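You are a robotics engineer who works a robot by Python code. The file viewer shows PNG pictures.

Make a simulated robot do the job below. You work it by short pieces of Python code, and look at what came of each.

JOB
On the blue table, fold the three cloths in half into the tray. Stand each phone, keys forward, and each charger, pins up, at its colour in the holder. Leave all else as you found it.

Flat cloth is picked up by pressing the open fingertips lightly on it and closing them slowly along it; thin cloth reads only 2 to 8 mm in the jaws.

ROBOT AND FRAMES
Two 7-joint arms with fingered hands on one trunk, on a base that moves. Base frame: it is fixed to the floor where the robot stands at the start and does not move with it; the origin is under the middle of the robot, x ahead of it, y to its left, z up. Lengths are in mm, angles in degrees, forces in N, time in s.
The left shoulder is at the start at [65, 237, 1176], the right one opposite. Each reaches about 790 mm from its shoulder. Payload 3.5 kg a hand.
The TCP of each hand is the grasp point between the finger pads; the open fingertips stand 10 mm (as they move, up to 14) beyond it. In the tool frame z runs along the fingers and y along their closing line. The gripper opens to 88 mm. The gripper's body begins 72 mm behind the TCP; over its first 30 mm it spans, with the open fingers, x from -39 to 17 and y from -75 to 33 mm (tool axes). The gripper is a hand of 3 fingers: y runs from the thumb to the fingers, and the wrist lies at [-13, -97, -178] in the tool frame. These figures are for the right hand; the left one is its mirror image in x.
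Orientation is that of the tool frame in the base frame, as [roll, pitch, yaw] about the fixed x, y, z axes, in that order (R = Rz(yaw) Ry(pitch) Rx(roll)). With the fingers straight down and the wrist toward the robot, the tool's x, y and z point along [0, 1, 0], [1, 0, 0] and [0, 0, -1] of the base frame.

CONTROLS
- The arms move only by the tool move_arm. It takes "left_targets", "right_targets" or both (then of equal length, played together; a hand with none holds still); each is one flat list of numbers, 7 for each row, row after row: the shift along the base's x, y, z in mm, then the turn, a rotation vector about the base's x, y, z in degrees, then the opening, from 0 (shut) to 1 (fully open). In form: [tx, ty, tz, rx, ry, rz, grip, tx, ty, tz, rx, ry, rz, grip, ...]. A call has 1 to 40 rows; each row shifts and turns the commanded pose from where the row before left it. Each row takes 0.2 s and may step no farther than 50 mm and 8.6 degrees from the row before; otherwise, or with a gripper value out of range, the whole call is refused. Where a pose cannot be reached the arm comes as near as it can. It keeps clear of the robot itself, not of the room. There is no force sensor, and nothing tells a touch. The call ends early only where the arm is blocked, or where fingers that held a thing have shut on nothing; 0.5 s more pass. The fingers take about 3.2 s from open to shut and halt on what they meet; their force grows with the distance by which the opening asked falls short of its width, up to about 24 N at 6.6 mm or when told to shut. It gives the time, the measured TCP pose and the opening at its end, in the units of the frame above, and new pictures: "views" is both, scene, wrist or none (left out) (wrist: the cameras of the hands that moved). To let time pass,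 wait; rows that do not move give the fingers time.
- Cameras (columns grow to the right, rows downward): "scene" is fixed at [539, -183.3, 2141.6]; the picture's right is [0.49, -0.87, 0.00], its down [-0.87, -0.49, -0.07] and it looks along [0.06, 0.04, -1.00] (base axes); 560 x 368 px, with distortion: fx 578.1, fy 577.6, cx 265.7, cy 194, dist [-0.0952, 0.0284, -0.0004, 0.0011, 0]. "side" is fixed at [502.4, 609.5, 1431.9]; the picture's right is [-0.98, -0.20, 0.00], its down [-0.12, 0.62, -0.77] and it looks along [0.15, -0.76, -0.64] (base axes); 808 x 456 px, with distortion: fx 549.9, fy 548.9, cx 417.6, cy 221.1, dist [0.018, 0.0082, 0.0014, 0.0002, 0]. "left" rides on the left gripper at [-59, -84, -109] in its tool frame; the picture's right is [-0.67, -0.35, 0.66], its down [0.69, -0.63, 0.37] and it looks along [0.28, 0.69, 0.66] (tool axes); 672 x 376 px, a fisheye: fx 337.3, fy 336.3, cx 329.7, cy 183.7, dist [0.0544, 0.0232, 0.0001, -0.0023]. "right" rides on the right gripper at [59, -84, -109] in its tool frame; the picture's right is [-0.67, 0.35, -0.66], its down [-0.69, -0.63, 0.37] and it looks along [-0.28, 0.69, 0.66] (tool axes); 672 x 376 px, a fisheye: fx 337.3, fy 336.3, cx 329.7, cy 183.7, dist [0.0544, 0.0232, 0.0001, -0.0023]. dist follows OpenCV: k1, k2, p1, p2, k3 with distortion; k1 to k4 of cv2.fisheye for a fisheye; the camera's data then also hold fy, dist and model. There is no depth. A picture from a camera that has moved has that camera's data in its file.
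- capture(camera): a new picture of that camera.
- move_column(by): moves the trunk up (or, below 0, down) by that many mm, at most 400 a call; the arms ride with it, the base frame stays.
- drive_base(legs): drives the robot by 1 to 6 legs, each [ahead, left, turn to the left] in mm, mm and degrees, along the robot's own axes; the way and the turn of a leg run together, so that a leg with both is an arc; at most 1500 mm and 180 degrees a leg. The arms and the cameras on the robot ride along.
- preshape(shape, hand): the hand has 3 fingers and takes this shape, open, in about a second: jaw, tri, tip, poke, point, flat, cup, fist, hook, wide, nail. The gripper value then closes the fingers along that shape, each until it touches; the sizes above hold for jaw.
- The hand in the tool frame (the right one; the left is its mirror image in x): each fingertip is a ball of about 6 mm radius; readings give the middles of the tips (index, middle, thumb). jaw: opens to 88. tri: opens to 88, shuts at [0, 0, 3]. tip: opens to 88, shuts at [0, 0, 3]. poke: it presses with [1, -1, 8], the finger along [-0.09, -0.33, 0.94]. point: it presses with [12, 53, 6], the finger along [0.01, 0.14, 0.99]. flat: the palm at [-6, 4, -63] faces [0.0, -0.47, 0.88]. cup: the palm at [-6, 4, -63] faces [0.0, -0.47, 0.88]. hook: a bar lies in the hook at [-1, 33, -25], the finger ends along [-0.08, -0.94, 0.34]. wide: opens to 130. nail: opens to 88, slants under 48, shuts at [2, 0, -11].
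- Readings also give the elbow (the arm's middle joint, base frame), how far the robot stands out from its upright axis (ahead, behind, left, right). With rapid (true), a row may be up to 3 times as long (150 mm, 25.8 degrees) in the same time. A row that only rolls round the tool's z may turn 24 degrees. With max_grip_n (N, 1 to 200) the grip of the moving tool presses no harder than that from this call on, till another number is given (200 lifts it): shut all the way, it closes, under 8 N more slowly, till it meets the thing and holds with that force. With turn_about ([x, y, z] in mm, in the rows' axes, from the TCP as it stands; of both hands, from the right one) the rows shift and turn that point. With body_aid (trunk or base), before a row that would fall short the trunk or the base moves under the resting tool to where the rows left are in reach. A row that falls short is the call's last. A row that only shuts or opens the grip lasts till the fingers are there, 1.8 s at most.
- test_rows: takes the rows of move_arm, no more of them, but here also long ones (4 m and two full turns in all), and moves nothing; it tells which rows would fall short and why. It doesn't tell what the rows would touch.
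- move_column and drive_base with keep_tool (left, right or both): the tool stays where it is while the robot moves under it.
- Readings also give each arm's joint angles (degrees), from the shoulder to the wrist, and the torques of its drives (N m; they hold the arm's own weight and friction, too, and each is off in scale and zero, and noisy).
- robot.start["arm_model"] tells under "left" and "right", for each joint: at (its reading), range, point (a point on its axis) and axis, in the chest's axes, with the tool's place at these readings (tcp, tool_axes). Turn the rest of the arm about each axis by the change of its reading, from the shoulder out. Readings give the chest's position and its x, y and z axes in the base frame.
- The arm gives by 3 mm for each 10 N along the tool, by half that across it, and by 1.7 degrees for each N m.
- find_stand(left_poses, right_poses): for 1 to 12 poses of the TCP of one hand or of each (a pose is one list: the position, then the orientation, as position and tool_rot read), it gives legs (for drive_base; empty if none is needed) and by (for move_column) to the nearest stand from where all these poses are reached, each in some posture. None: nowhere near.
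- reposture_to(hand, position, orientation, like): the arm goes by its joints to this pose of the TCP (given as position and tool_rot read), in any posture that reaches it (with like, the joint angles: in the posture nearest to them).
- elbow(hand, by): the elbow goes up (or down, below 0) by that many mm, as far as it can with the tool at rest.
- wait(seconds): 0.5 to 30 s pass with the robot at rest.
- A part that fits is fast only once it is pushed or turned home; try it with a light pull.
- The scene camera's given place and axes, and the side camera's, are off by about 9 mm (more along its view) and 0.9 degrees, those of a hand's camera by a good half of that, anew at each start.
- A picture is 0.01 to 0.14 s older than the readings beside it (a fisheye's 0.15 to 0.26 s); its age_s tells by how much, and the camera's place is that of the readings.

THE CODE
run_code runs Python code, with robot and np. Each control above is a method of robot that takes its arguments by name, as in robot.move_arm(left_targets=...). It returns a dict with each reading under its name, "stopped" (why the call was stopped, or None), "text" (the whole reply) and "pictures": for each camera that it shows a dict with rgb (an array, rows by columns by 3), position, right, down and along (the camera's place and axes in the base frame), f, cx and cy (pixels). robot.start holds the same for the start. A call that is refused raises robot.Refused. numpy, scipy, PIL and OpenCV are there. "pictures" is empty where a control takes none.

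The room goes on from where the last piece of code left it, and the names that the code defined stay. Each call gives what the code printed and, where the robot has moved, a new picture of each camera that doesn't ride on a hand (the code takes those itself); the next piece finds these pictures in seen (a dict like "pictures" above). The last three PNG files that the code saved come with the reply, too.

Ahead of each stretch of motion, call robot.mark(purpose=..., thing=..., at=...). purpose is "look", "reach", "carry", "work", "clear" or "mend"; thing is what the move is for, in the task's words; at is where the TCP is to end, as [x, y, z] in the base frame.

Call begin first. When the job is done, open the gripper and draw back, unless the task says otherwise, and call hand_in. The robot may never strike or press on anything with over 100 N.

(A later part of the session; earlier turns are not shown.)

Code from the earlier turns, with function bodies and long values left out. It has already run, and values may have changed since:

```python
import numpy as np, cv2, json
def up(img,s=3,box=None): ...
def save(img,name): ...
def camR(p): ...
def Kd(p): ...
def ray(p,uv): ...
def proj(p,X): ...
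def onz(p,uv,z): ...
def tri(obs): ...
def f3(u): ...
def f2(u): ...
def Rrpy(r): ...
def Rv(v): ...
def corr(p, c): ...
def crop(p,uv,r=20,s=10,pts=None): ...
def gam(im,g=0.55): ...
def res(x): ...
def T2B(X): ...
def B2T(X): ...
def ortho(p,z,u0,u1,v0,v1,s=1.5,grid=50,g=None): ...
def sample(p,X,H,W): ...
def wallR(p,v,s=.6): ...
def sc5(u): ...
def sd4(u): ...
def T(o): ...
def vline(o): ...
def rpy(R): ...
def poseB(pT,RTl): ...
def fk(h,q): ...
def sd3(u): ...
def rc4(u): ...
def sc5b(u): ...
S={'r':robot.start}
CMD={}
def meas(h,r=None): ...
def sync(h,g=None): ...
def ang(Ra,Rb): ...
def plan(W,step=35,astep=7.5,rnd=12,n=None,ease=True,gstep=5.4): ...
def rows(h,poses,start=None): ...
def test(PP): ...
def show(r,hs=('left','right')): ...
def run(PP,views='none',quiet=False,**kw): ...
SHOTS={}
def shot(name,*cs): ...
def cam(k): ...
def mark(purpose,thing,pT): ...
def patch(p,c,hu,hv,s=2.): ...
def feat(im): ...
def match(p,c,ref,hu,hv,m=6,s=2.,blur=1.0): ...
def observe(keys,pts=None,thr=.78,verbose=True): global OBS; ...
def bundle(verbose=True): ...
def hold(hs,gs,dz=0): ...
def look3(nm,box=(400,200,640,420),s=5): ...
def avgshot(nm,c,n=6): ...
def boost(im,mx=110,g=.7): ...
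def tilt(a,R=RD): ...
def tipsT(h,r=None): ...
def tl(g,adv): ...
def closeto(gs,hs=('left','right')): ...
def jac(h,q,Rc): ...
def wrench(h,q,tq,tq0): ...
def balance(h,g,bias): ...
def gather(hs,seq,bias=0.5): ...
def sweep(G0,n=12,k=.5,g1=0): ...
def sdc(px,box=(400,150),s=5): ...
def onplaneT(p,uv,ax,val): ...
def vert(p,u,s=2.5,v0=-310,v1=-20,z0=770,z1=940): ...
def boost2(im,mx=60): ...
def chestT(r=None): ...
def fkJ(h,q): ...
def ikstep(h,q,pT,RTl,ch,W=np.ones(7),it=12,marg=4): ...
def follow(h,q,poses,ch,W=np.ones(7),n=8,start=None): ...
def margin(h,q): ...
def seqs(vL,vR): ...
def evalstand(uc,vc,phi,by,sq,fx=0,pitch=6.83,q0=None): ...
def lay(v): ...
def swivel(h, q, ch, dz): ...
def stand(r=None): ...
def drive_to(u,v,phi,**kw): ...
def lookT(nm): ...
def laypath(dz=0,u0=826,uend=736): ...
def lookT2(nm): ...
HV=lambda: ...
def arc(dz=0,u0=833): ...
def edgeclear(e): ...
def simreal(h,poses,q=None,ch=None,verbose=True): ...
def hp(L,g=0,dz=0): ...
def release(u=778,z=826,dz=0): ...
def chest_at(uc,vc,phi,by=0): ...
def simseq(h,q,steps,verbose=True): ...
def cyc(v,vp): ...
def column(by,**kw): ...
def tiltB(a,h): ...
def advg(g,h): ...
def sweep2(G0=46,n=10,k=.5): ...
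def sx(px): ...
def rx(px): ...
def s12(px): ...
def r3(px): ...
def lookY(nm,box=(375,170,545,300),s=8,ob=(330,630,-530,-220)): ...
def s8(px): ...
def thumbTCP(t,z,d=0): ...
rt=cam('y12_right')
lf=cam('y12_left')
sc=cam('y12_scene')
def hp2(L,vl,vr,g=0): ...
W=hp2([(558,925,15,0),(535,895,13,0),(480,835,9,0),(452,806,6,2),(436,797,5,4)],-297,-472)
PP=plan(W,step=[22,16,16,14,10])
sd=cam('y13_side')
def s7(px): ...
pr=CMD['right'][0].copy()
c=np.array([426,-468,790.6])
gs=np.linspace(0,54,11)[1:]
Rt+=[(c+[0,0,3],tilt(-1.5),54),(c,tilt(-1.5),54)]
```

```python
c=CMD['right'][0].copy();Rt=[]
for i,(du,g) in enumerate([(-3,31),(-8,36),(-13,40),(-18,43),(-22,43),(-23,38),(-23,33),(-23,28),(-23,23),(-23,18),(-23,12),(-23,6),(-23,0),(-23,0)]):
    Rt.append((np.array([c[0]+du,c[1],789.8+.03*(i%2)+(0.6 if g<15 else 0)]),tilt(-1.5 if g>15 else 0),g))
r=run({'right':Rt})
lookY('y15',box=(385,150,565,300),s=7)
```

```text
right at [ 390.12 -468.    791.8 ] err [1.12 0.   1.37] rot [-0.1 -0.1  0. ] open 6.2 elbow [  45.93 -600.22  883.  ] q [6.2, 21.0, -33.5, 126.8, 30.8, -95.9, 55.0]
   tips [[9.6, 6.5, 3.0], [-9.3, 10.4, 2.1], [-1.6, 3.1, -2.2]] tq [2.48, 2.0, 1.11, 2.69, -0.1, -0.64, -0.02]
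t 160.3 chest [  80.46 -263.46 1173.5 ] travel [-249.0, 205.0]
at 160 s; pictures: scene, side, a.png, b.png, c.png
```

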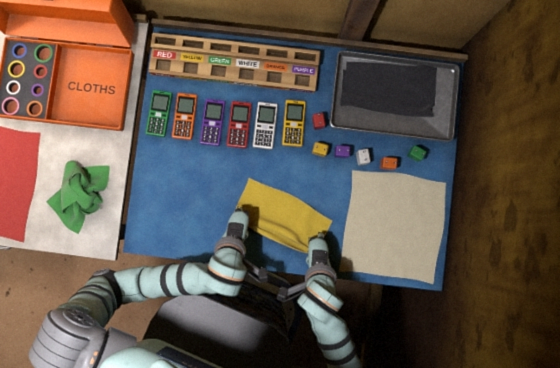

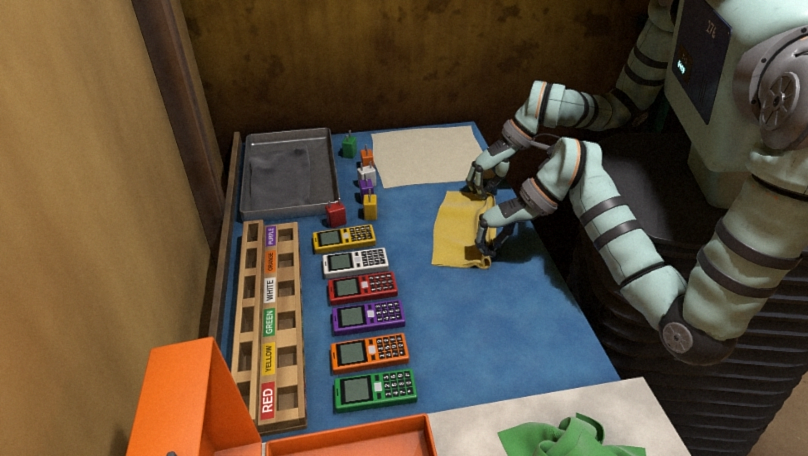

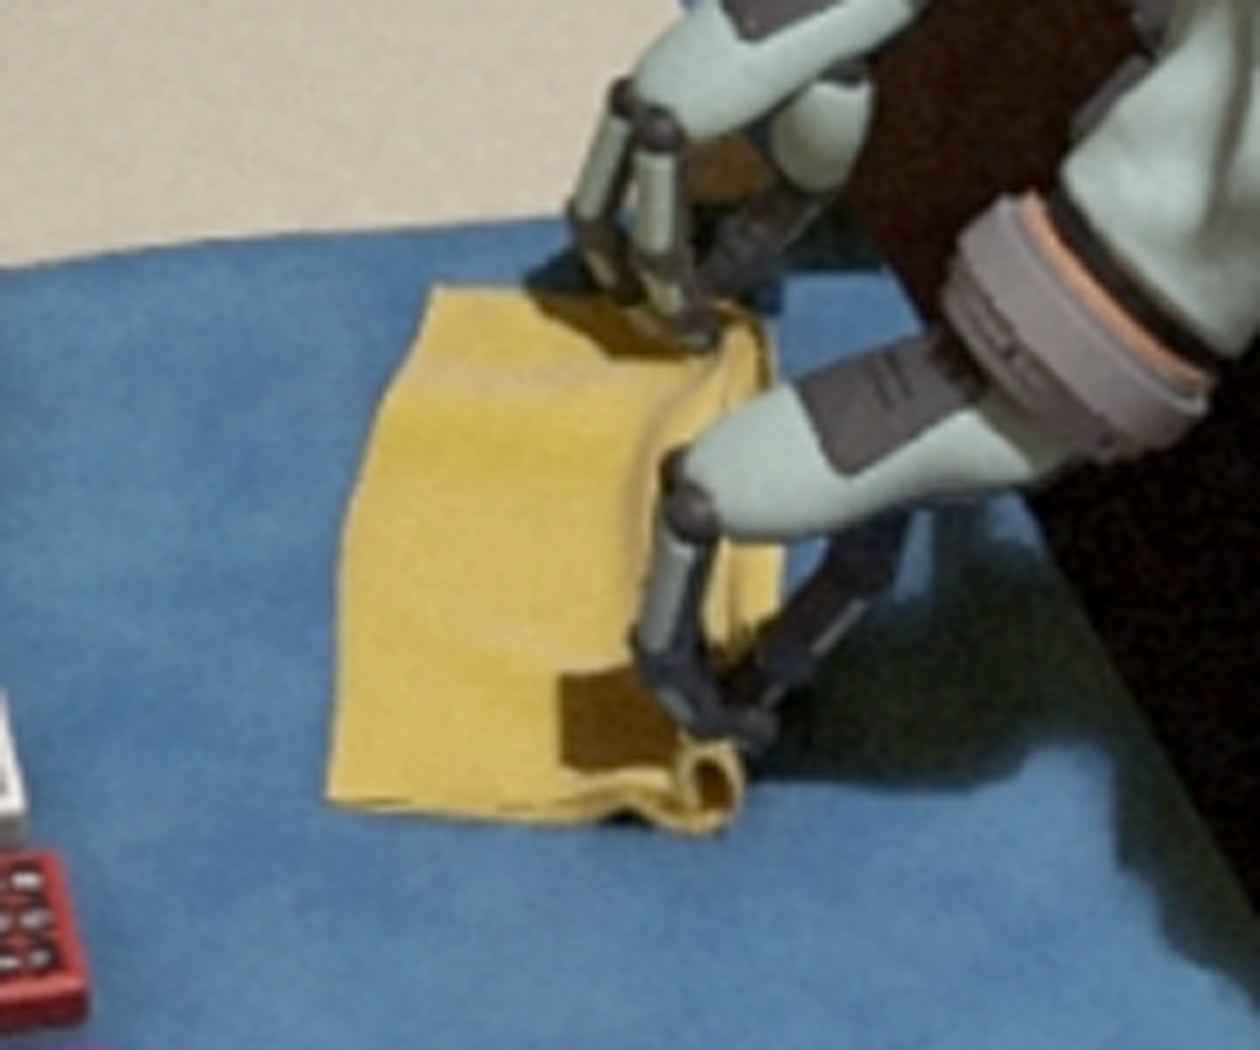

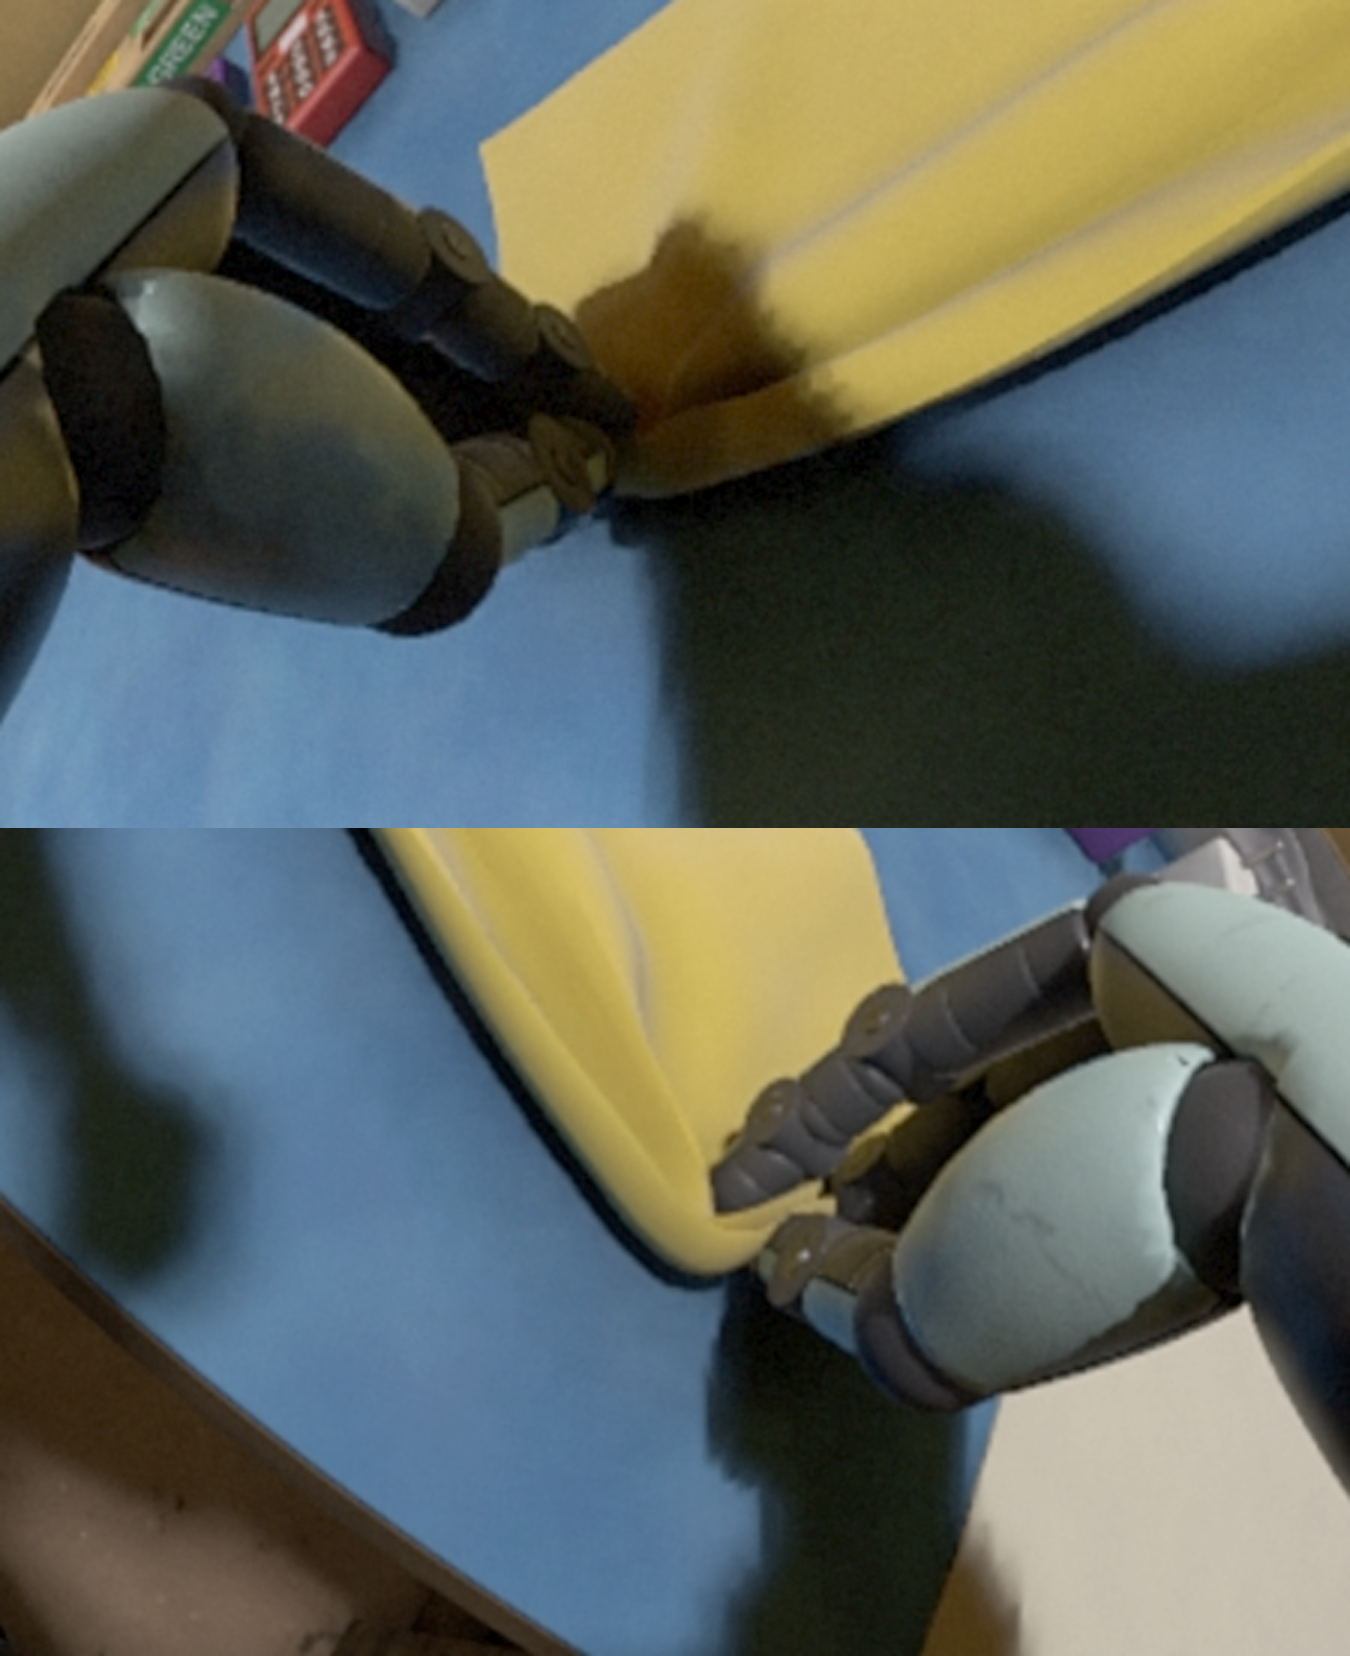

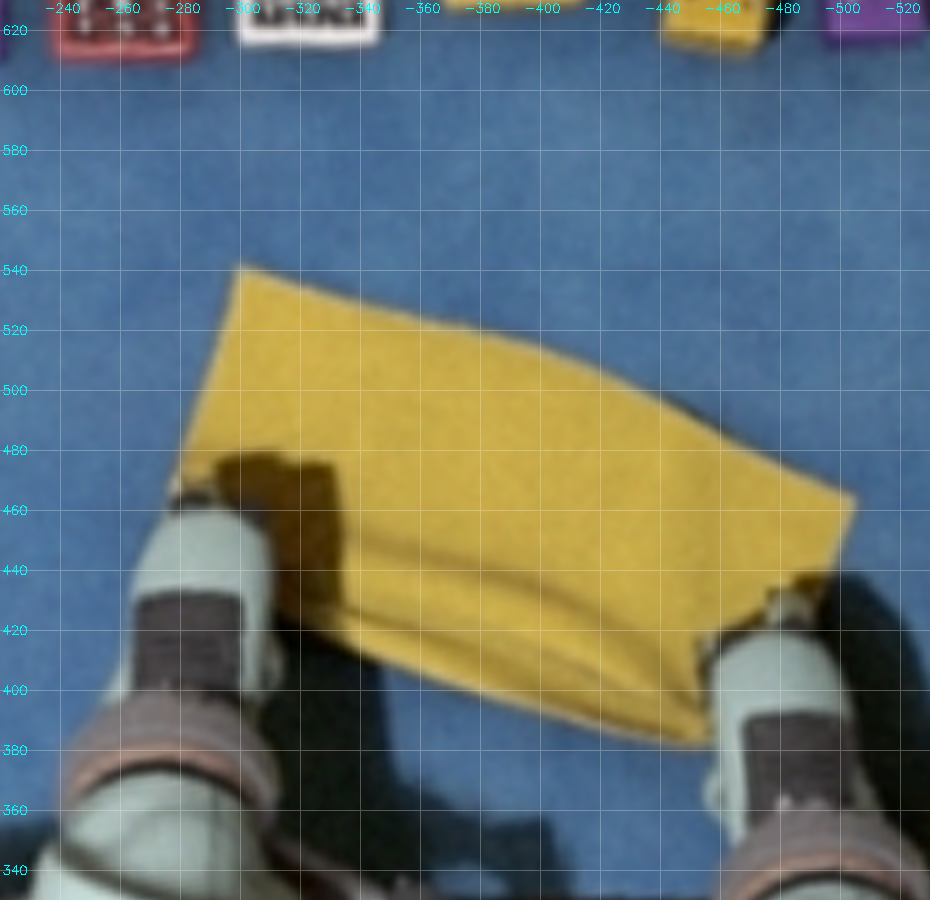

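```python
mark('carry','yellow cloth',(505,-419,936))
W={'left':[((437,-297.5,808),tilt(5),0),((470,-310,885),tilt(10),0),((505,-332.5,950),tilt(17),0)],
   'right':[((391,-468.5,799),tilt(1),0),((445,-484,862),tilt(9),0),((505,-506.5,924),tilt(17),0)]}
PP=plan(W,step=[6,20,24]);print(len(PP['left']))
r=run(PP)
def lookH(nm):
    shot(nm,'scene','left','right');avgshot(nm,'side',3)
    save(gam(up(SHOTS[nm+'_side']['rgb'],7,(370,80,550,260)),.8),'a.png')
    save(gam(np.vstack([up(SHOTS[nm+'_left']['rgb'],2),up(SHOTS[nm+'_right']['rgb'],2)]),.7),'b.png')
lookH('y16')
```

```text
11
left at [ 503.93 -332.74  949.3 ] err [-1.07 -0.24 -0.7 ] rot [-0.   0.1  0. ] open 0.4 elbow [ 301.45 -116.34  897.  ] q [27.9, -0.8, -38.9, 124.4, 16.8, -139.7, 96.8]
   tips [[-6.0, 8.3, 3.7], [8.6, 1.2, 0.3], [0.7, 3.2, -1.0]] tq [9.26, -1.91, 1.12, 5.49, -0.38, -0.04, 0.05]
right at [ 505.22 -507.15  923.8 ] err [ 0.22 -0.65 -0.2 ] rot [-0.  0.  0.] open 3.4 elbow [ 143.67 -620.51  905.  ] q [24.0, 20.2, -21.6, 125.5, 38.1, -95.6, 51.5]
   tips [[5.0, 1.1, 0.9], [-9.7, 9.6, 1.8], [-7.5, 6.1, -2.5]] tq [7.41, 1.92, 2.68, 4.13, -0.26, 0.41, 0.07]
t 163.1 chest [  81.32 -264.25 1173.7 ] travel [-249.0, 205.0]
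at 163 s; pictures: scene, side, a.png, b.png
```

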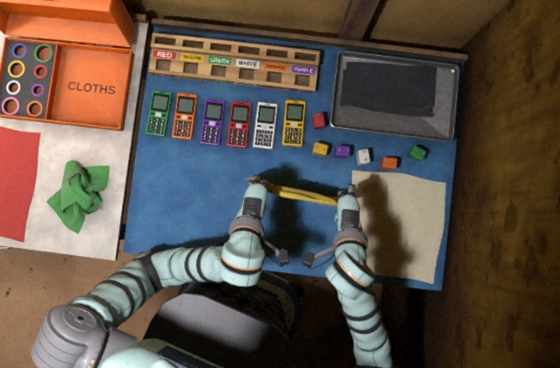

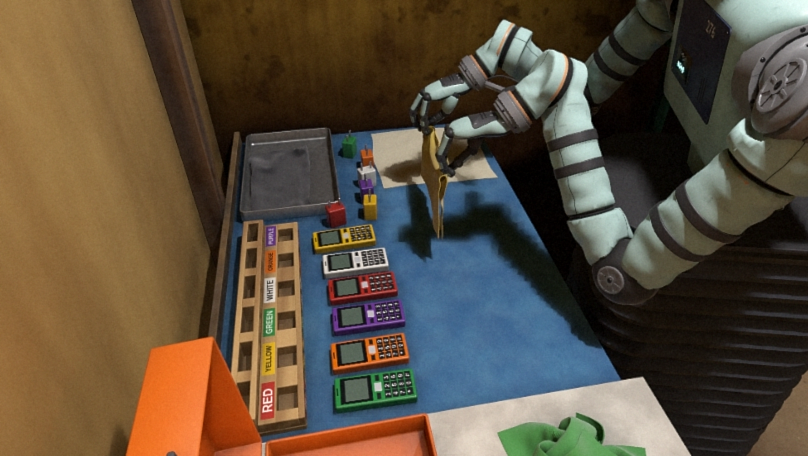

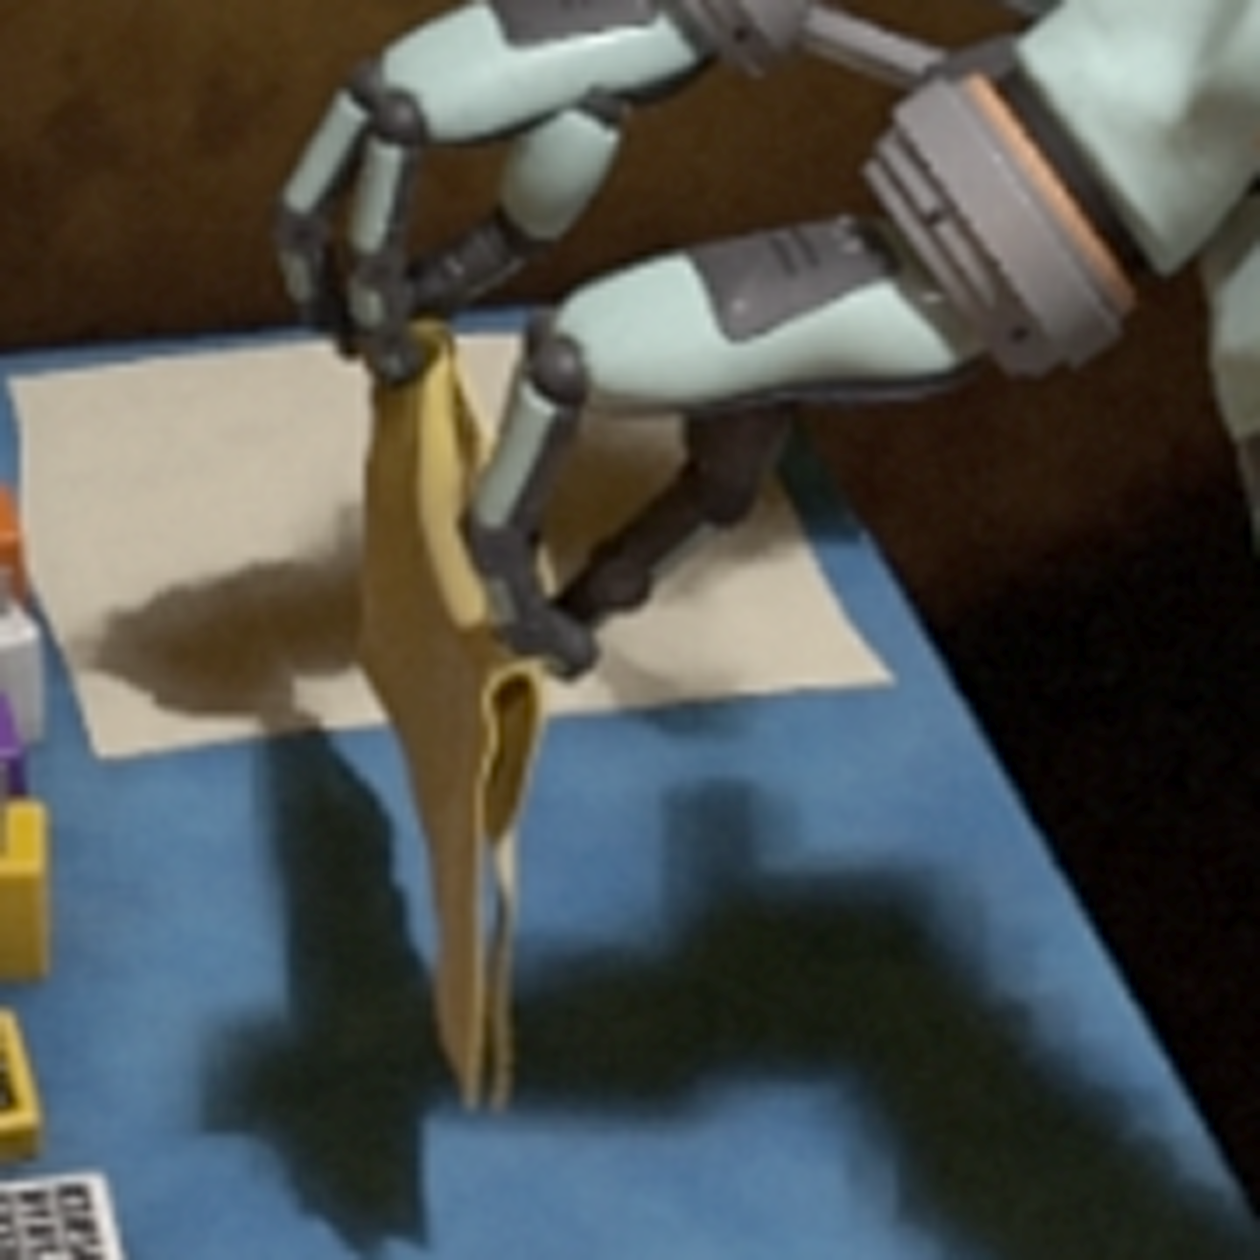

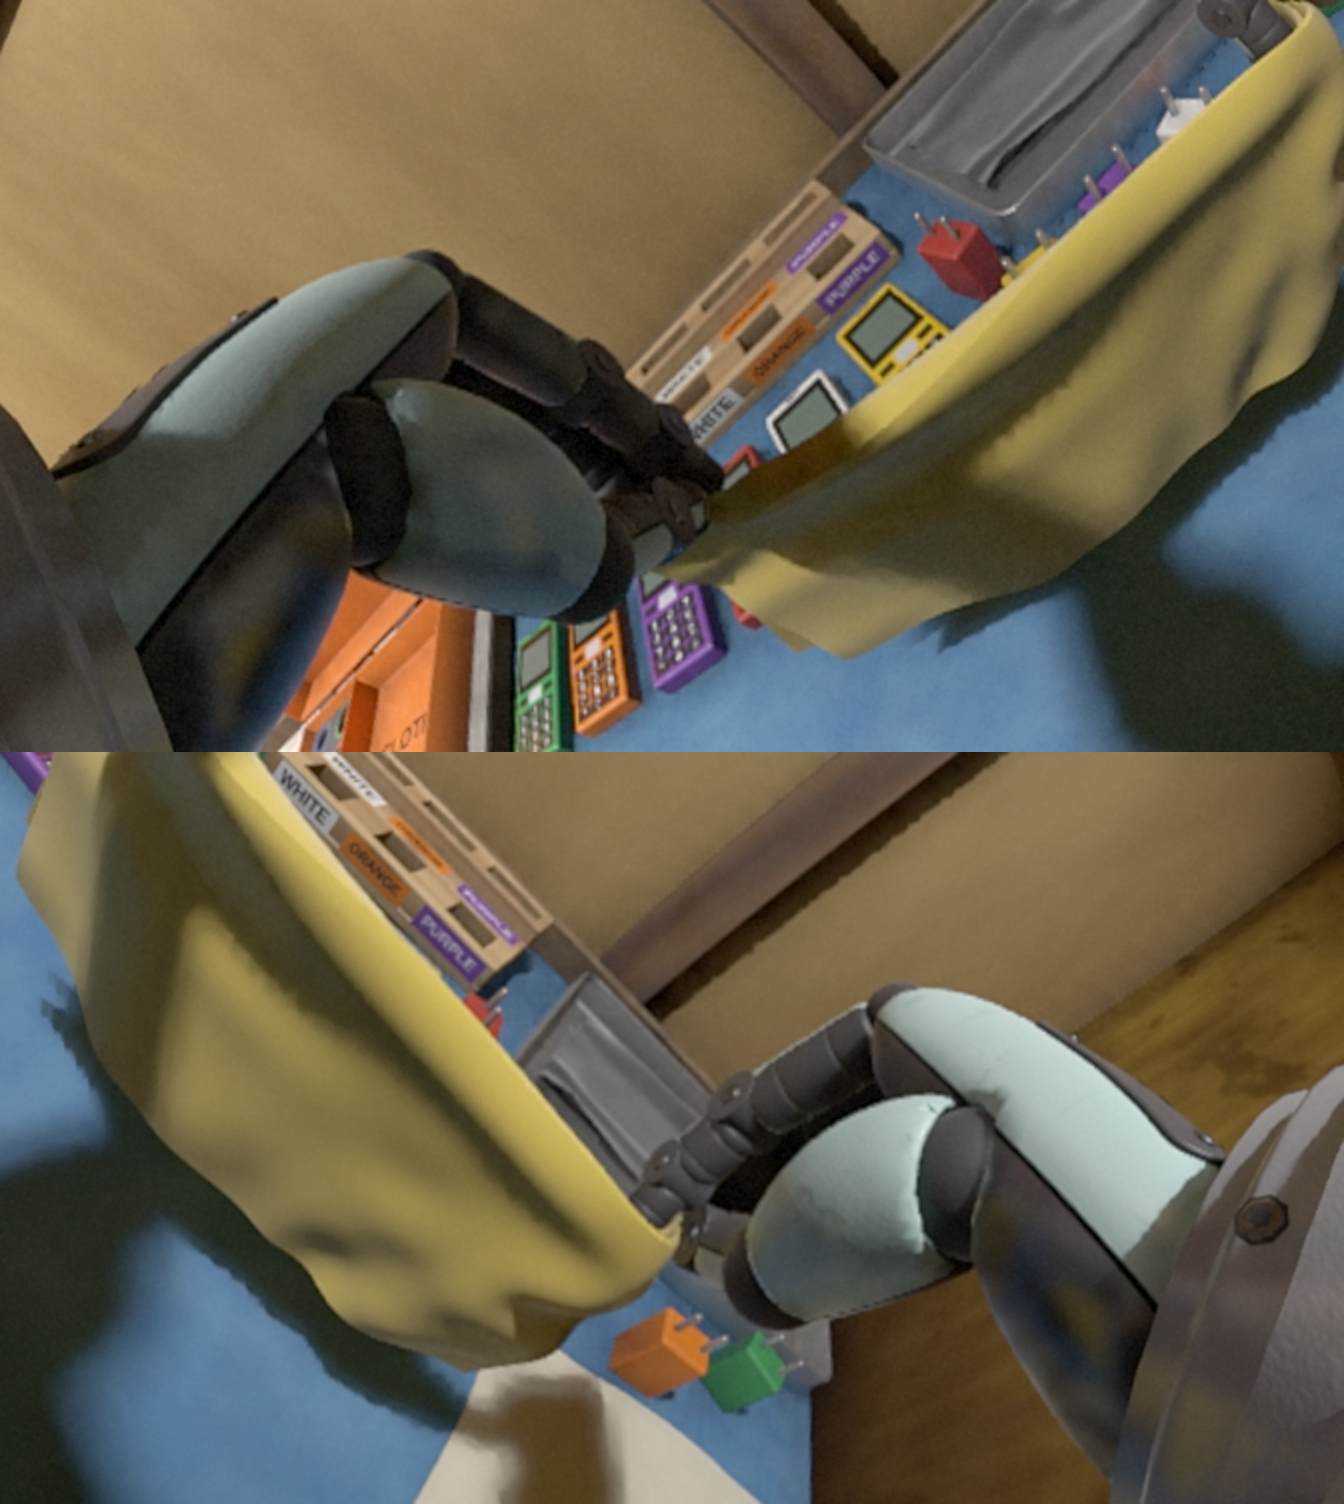

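```python
rt=cam('y16_right');sd=cam('y16_side');lf=cam('y16_left');sc=cam('y16_scene')
def s7(px): return sdc(px,(370,80),7)
print('NL',T([(lf,f2((848,660))),(sd,s7((499,1108))),(rt,f2((17,875-752)))]))
print('FL',T([(lf,f2((800,650))),(sd,s7((470,1108)))]))
print('R',T([(rt,f2((468,1369-752))),(sd,s7((358,640)))]))
for px in [(350,1335),(290,1255),(160,1145),(95,1050)]: print([onplaneT(rt,f2((px[0],px[1]-752)),0,u) for u in (495,505,515)])
save(gam(ortho(sc,880,440,580,-560,-280,4,20),.8),'a.png')
save(gam(up(SHOTS['y16_right']['rgb'],6,(180,180,400,360)),.8),'c.png')
VL,VR=-515,-689
for h,v,dz in (('left',VL,0),('right',VR,-24)):
    st=stand();HI=(st[0],st[1],st[2],0);LO=(st[0],st[1],st[2],-128)
    seq=[(HI,((600,v+85,985+dz),tilt(22))),(HI,((690,v+8,980+dz),tilt(27))),(LO,((690,v+8,980+dz),tilt(27),0))]+[(LO,((u,v,z+dz),tilt(a))) for u,z,a in [(800,930,36),(840,925,36),(840,912,36),(815,890,33),(785,858,28),(768,838,24)]]
    simseq(h,S['r'][h+'_joint angles'],seq)
```

```text
NL (array([ 525.67, -304.85,  836.4 ]), [array([ 0.6, -0.2]), array([-0.8, -0.3]), array([-2.6, -0.4])])
FL (array([ 534.18, -293.56,  846.7 ]), [array([0. , 0.1]), array([-0., -0.])])
R (array([ 515.39, -517.61,  828.5 ]), [array([-0.6,  0.2]), array([-0.1, -0.2])])
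[array([ 495.  , -478.79,  835.24]), array([ 505.  , -481.79,  819.05]), array([ 515.  , -484.79,  802.85])]
[array([ 495.  , -451.74,  846.82]), array([ 505.  , -452.14,  831.75]), array([ 515.  , -452.53,  816.68])]
[array([ 495.  , -407.21,  843.27]), array([ 505.  , -403.32,  827.86]), array([ 515.  , -399.43,  812.44])]
[array([ 495.  , -379.41,  852.33]), array([ 505.  , -372.84,  837.78]), array([ 515.  , -366.27,  823.24])]
   l [ 600. -430.  985.] e 0 d 439 m 22 el [ 391. -175.  968.] edge 187 q [  53.   -1.  -36.   95.   19. -126.  100.]
   l [ 690. -507.  980.] e 0 d 546 m 22 el [ 432. -223. 1064.] edge 283 q [ 75.  -1. -46.  56.  19. -98. 105.]
   l [ 690. -507.  980.] e 0 d 498 m 20 el [ 477. -260.  934.] edge 153 q [  87.   -3.  -27.   76.   22. -126.   97.]
   l [ 800. -515.  930.] e 0 d 556 m 30 el [ 507. -240.  977.] edge 196 q [ 96.   7. -48.  50.  19. -92. 101.]
   l [ 840. -515.  925.] e 0 d 582 m 27 el [ 495. -265. 1008.] edge 227 q [103.   4. -54.  30.  19. -75.  99.]
   l [ 840. -515.  912.] e 0 d 583 m 27 el [ 493. -266. 1002.] edge 221 q [102.   4. -55.  29.  19. -74. 100.]
   l [ 815. -515.  890.] e 0 d 571 m 28 el [ 501. -249.  978.] edge 197 q [ 96.   5. -51.  40.  20. -83. 101.]
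   l [ 785. -515.  858.] e 0 d 559 m 28 el [ 498. -241.  951.] edge 170 q [ 91.   5. -48.  48.  21. -90. 102.]
   l [ 768. -515.  838.] e 0 d 555 m 27 el [ 494. -239.  937.] edge 156 q [ 88.   4. -45.  51.  22. -93. 101.]
   r [ 600. -604.  961.] e 0 d 406 m 40 el [ 196. -678.  957.] edge 221 q [ 38.  30. -14. 104.  47. -77.  39.]
   r [ 690. -681.  956.] e 0 d 505 m 55 el [ 243. -688. 1004.] edge 240 q [ 50.  32. -16.  74.  51. -51.  17.]
   r [ 690. -681.  956.] e 0 d 440 m 49 el [ 292. -740.  905.] edge 130 q [ 63.  44. -10.  95.  63. -78.  37.]
   r [ 800. -689.  906.] e 0 d 529 m 55 el [ 344. -685.  904.] edge 123 q [ 71.  32. -12.  64.  50. -46.  12.]
   r [ 840. -689.  901.] e 0 d 565 m 42 el [ 376. -662.  942.] edge 161 q [ 80.  29. -16.  44.  55. -36.   1.]
   r [ 840. -689.  888.] e 0 d 566 m 42 el [ 375. -660.  937.] edge 156 q [ 80.  28. -17.  44.  55. -34.  -1.]
   r [ 815. -689.  866.] e 0 d 550 m 52 el [ 355. -674.  912.] edge 131 q [ 73.  30. -16.  54.  52. -40.   7.]
   r [ 785. -689.  834.] e 0 d 533 m 54 el [ 335. -685.  889.] edge 108 q [ 68.  31. -16.  62.  51. -48.  13.]
   r [ 768. -689.  814.] e 0 d 527 m 55 el [ 326. -689.  881.] edge 100 q [ 65.  32. -16.  65.  52. -52.  15.]
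at 163 s; pictures: a.png, c.png
```

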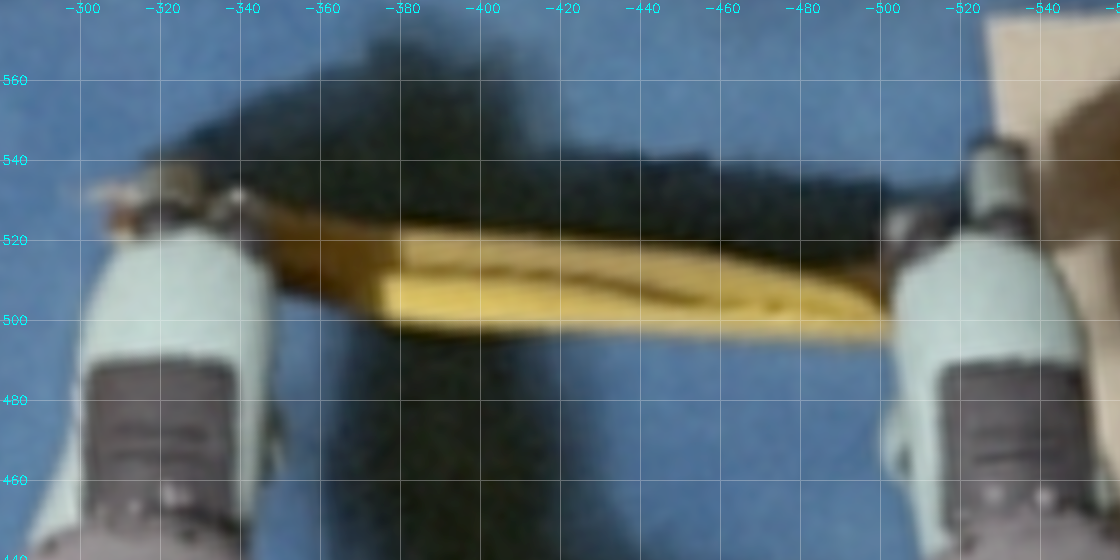

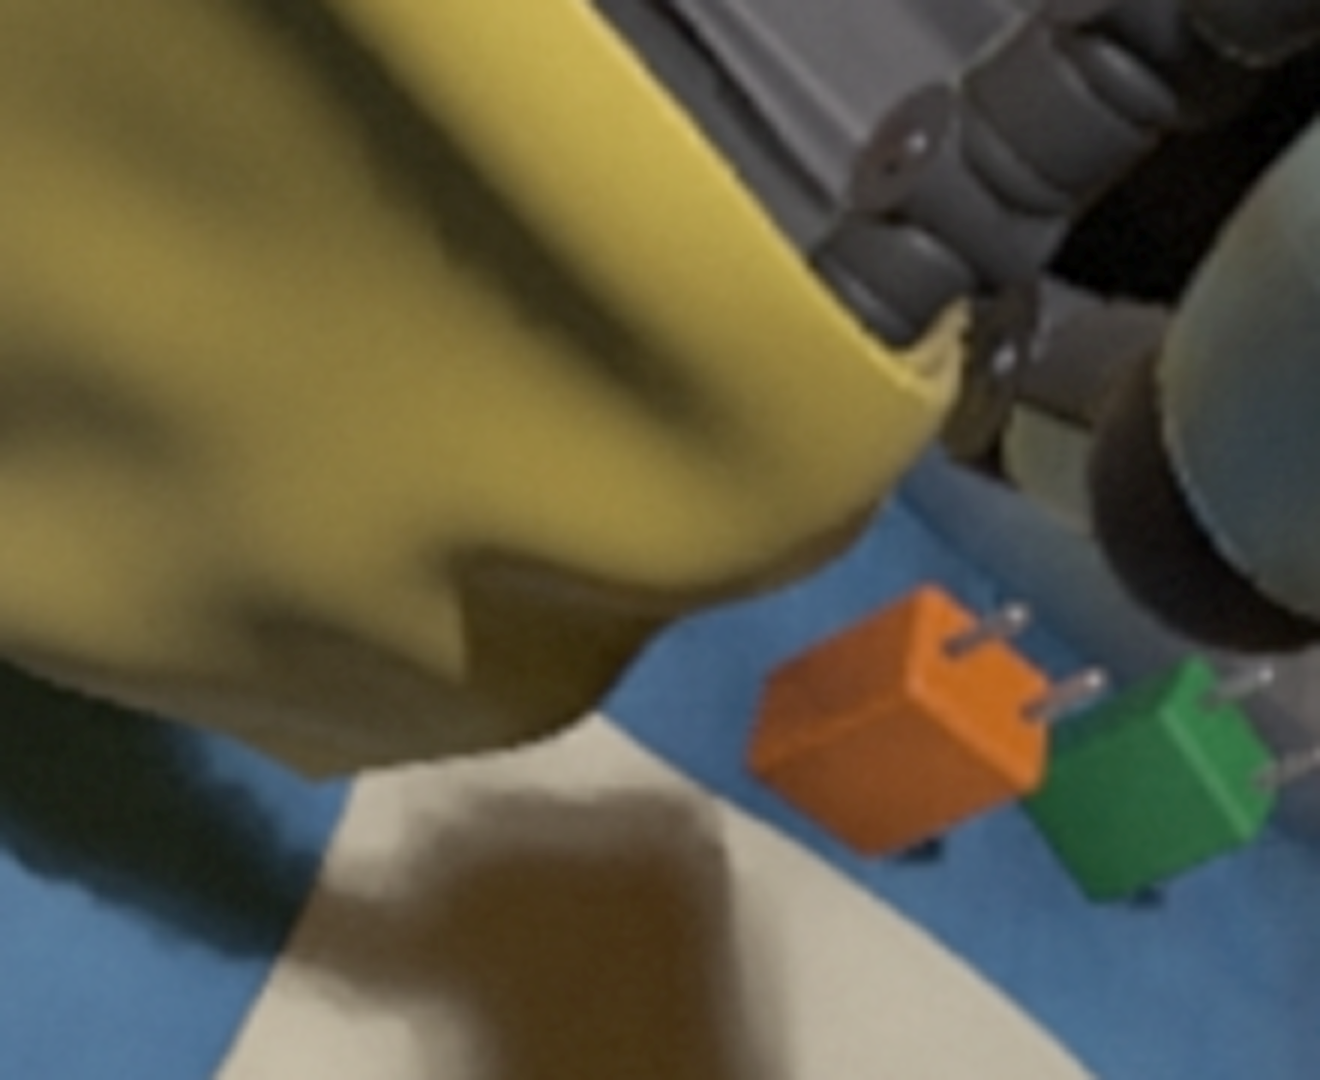

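```python
VL,VR=-522,-696
for uu,dv,zz,a0 in [(730,40,975,30),(740,55,975,32)]:
  print('---',uu,dv)
  for h,v,dz in (('left',VL,0),('right',VR,-16)):
    seq=[(HI,((610,v+120,978+dz),tilt(24))),(HI,((uu,v+dv,zz+dz),tilt(a0))),(LO,((uu,v+dv,zz+dz),tilt(a0),0))]+[(LO,((u,v,z+dz),tilt(a))) for u,z,a in [(800,930,36),(835,912,36),(785,858,28),(760,830,23)]]
    simseq(h,S['r'][h+'_joint angles'],seq)
```

```text
--- 730 40
   l [ 610. -402.  978.] e 0 d 422 m 28 el [ 398. -145.  959.] edge 178 q [  50.    5.  -37.  100.   19. -125.  100.]
   l [ 730. -482.  975.] e 0 d 549 m 28 el [ 448. -204. 1070.] edge 289 q [ 76.   5. -51.  54.  18. -91. 105.]
   l [ 730. -482.  975.] e 0 d 496 m 29 el [ 502. -227.  937.] edge 156 q [  87.    6.  -31.   77.   24. -119.   96.]
   l [ 800. -522.  930.] e 0 d 561 m 29 el [ 503. -248.  983.] edge 202 q [ 97.   6. -49.  47.  19. -90. 102.]
   l [ 835. -522.  912.] e 0 d 585 m 24 el [ 487. -274. 1005.] edge 224 q [103.   2. -55.  26.  18. -73. 100.]
   l [ 785. -522.  858.] e 0 d 565 m 27 el [ 495. -249.  957.] edge 176 q [ 92.   4. -48.  45.  21. -89. 102.]
   l [ 760. -522.  830.] e 0 d 558 m 25 el [ 489. -246.  936.] edge 155 q [ 88.   2. -45.  49.  23. -93. 102.]
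   r [ 610. -576.  962.] e 0 d 406 m 40 el [ 206. -663.  952.] edge 211 q [ 39.  27. -17. 104.  41. -76.  41.]
   r [ 730. -656.  959.] e 0 d 528 m 52 el [ 273. -671. 1022.] edge 248 q [ 56.  29. -22.  64.  47. -42.  18.]
   r [ 730. -656.  959.] e 0 d 462 m 56 el [ 319. -719.  911.] edge 131 q [ 68.  40. -14.  88.  56. -72.  36.]
   r [ 800. -696.  914.] e 0 d 530 m 58 el [ 343. -696.  916.] edge 135 q [ 72.  35. -16.  63.  53. -45.  14.]
   r [ 835. -696.  896.] e 0 d 563 m 44 el [ 370. -672.  941.] edge 160 q [ 80.  31. -20.  46.  57. -35.   2.]
   r [ 785. -696.  842.] e 0 d 534 m 57 el [ 334. -695.  900.] edge 119 q [ 69.  34. -20.  61.  54. -46.  14.]
   r [ 760. -696.  814.] e 0 d 524 m 59 el [ 319. -703.  888.] edge 107 q [ 65.  36. -20.  66.  55. -52.  18.]
--- 740 55
   l [ 610. -402.  978.] e 0 d 422 m 28 el [ 398. -145.  959.] edge 178 q [  50.    5.  -37.  100.   19. -125.  100.]
   l [ 740. -467.  975.] e 0 d 544 m 30 el [ 455. -189. 1066.] edge 285 q [ 75.   7. -52.  57.  17. -90. 106.]
   l [ 740. -467.  975.] e 0 d 487 m 32 el [ 510. -211.  932.] edge 151 q [  85.    9.  -32.   80.   24. -118.   96.]
   l [ 800. -522.  930.] e 0 d 561 m 29 el [ 503. -248.  983.] edge 202 q [ 97.   6. -49.  47.  19. -90. 102.]
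   l [ 835. -522.  912.] e 0 d 585 m 24 el [ 487. -274. 1005.] edge 224 q [103.   2. -55.  26.  18. -73. 100.]
   l [ 785. -522.  858.] e 0 d 565 m 27 el [ 495. -249.  957.] edge 176 q [ 92.   4. -48.  45.  21. -89. 102.]
   l [ 760. -522.  830.] e 0 d 558 m 25 el [ 489. -246.  936.] edge 155 q [ 88.   2. -45.  49.  22. -93. 102.]
   r [ 610. -576.  962.] e 0 d 406 m 40 el [ 206. -663.  952.] edge 211 q [ 39.  27. -17. 104.  41. -76.  41.]
   r [ 740. -641.  959.] e 0 d 531 m 50 el [ 279. -661. 1020.] edge 245 q [ 57.  27. -23.  63.  43. -39.  20.]
   r [ 740. -641.  959.] e 0 d 463 m 56 el [ 327. -706.  904.] edge 123 q [ 68.  36. -14.  88.  52. -70.  36.]
   r [ 800. -696.  914.] e 0 d 530 m 58 el [ 342. -697.  917.] edge 136 q [ 72.  35. -17.  63.  53. -44.  14.]
   r [ 835. -696.  896.] e 0 d 563 m 44 el [ 370. -672.  942.] edge 161 q [ 80.  31. -20.  46.  58. -34.   2.]
   r [ 785. -696.  842.] e 0 d 534 m 58 el [ 334. -696.  901.] edge 120 q [ 69.  35. -20.  61.  54. -46.  15.]
   r [ 760. -696.  814.] e 0 d 524 m 59 el [ 318. -704.  889.] edge 108 q [ 66.  36. -21.  66.  55. -52.  18.]
at 163 s; pictures: none, as the robot has not moved
```

```python
def hp3(L,dzr=-16,g=0): return {'left':[((u,VL+dv,z),tilt(a),g) for u,z,a,dv in L],'right':[((u,VR+dv,z+dzr),tilt(a),g) for u,z,a,dv in L]}
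mark('carry','yellow cloth',(770,(VL+VR)/2,830))
r=run(plan(hp3([(590,976,23,135),(740,975,32,60)]),step=30))
if not r['stopped']:
    r=column(-128,keep_tool='both')
    if not r['stopped']:
        r=run(plan(hp3([(790,945,35,10),(826,915,36,0)]),step=22))
BM=[255,255]
def lookT3(nm):
    shot(nm,'left','right');avgshot(nm,'scene',2);b=avgshot(nm,'side',3)
    save(gam(ortho(cam(nm+'_scene'),788,660,900,-800,-440,3.2,20),.8),'c.png')
    save(gam(up(b,7,(215,70,395,230)),.7),'a.png')
    save(gam(np.vstack([up(SHOTS[nm+'_left']['rgb'],2),up(SHOTS[nm+'_right']['rgb'],2)]),.7),'b.png')
lookT3('y17')
```

```text
left at [ 740.24 -462.81  974.3 ] err [ 0.24 -0.81 -0.7 ] rot [-0.1 -0.1 -0.3] open 0.4 elbow [ 446.36 -184.55 1052.  ] q [70.7, 5.6, -45.3, 59.1, 10.4, -89.8, 101.2]
   tips [[-6.0, 8.3, 3.7], [8.6, 1.2, 0.3], [0.7, 3.2, -1.0]] tq [17.77, 4.47, 4.08, 5.28, -0.62, -0.28, 0.13]
right at [ 741.31 -637.24  957.8 ] err [ 1.31 -1.24 -1.2 ] rot [0.2 0.1 0. ] open 3.4 elbow [ 277.48 -650.47 1016.  ] q [55.3, 25.3, -19.4, 63.9, 41.6, -40.3, 17.5]
   tips [[5.0, 1.1, 0.9], [-10.2, 11.0, 3.1], [-7.5, 6.1, -2.5]] tq [13.53, 4.07, 3.65, 5.2, -0.1, 0.51, 0.11]
t 166.5 chest [  83.59 -265.31 1173.  ] travel [-249.0, 205.0]
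column None [ 133.74 -280.43 1035.5 ] [(array([ 738.62, -461.49,  975.1 ]), array([ 500.55, -210.47,  923.  ])), (array([ 740.21, -636.24,  959.5 ]), array([ 328.65, -691.38,  898.  ]))]
left at [ 827.07 -522.66  913.9 ] err [ 1.07 -0.66 -1.1 ] rot [0.2 0.2 0.3] open 0.4 elbow [ 484.63 -266.68  991.  ] q [98.8, 0.5, -41.9, 32.2, 7.8, -77.9, 96.8]
   tips [[-6.0, 8.3, 3.7], [8.6, 1.2, 0.3], [0.7, 3.2, -1.0]] tq [19.74, 6.29, 2.19, 4.31, -0.6, -0.03, 0.12]
right at [ 826.77 -695.96  897.6 ] err [ 0.77  0.04 -1.4 ] rot [-0.3 -0.2  0. ] open 3.4 elbow [ 360.37 -669.97  927.  ] q [76.0, 30.4, -14.1, 52.0, 53.3, -39.2, 3.5]
   tips [[5.2, -0.7, 1.1], [-10.2, 11.0, 3.1], [-7.1, 5.7, -4.6]] tq [15.05, 6.11, 3.19, 5.03, 0.08, 0.58, 0.04]
t 172.0 chest [ 134.53 -280.87 1035.4 ] travel [-121.0, 333.0]
at 172 s; pictures: scene, side, c.png, a.png, b.png
```

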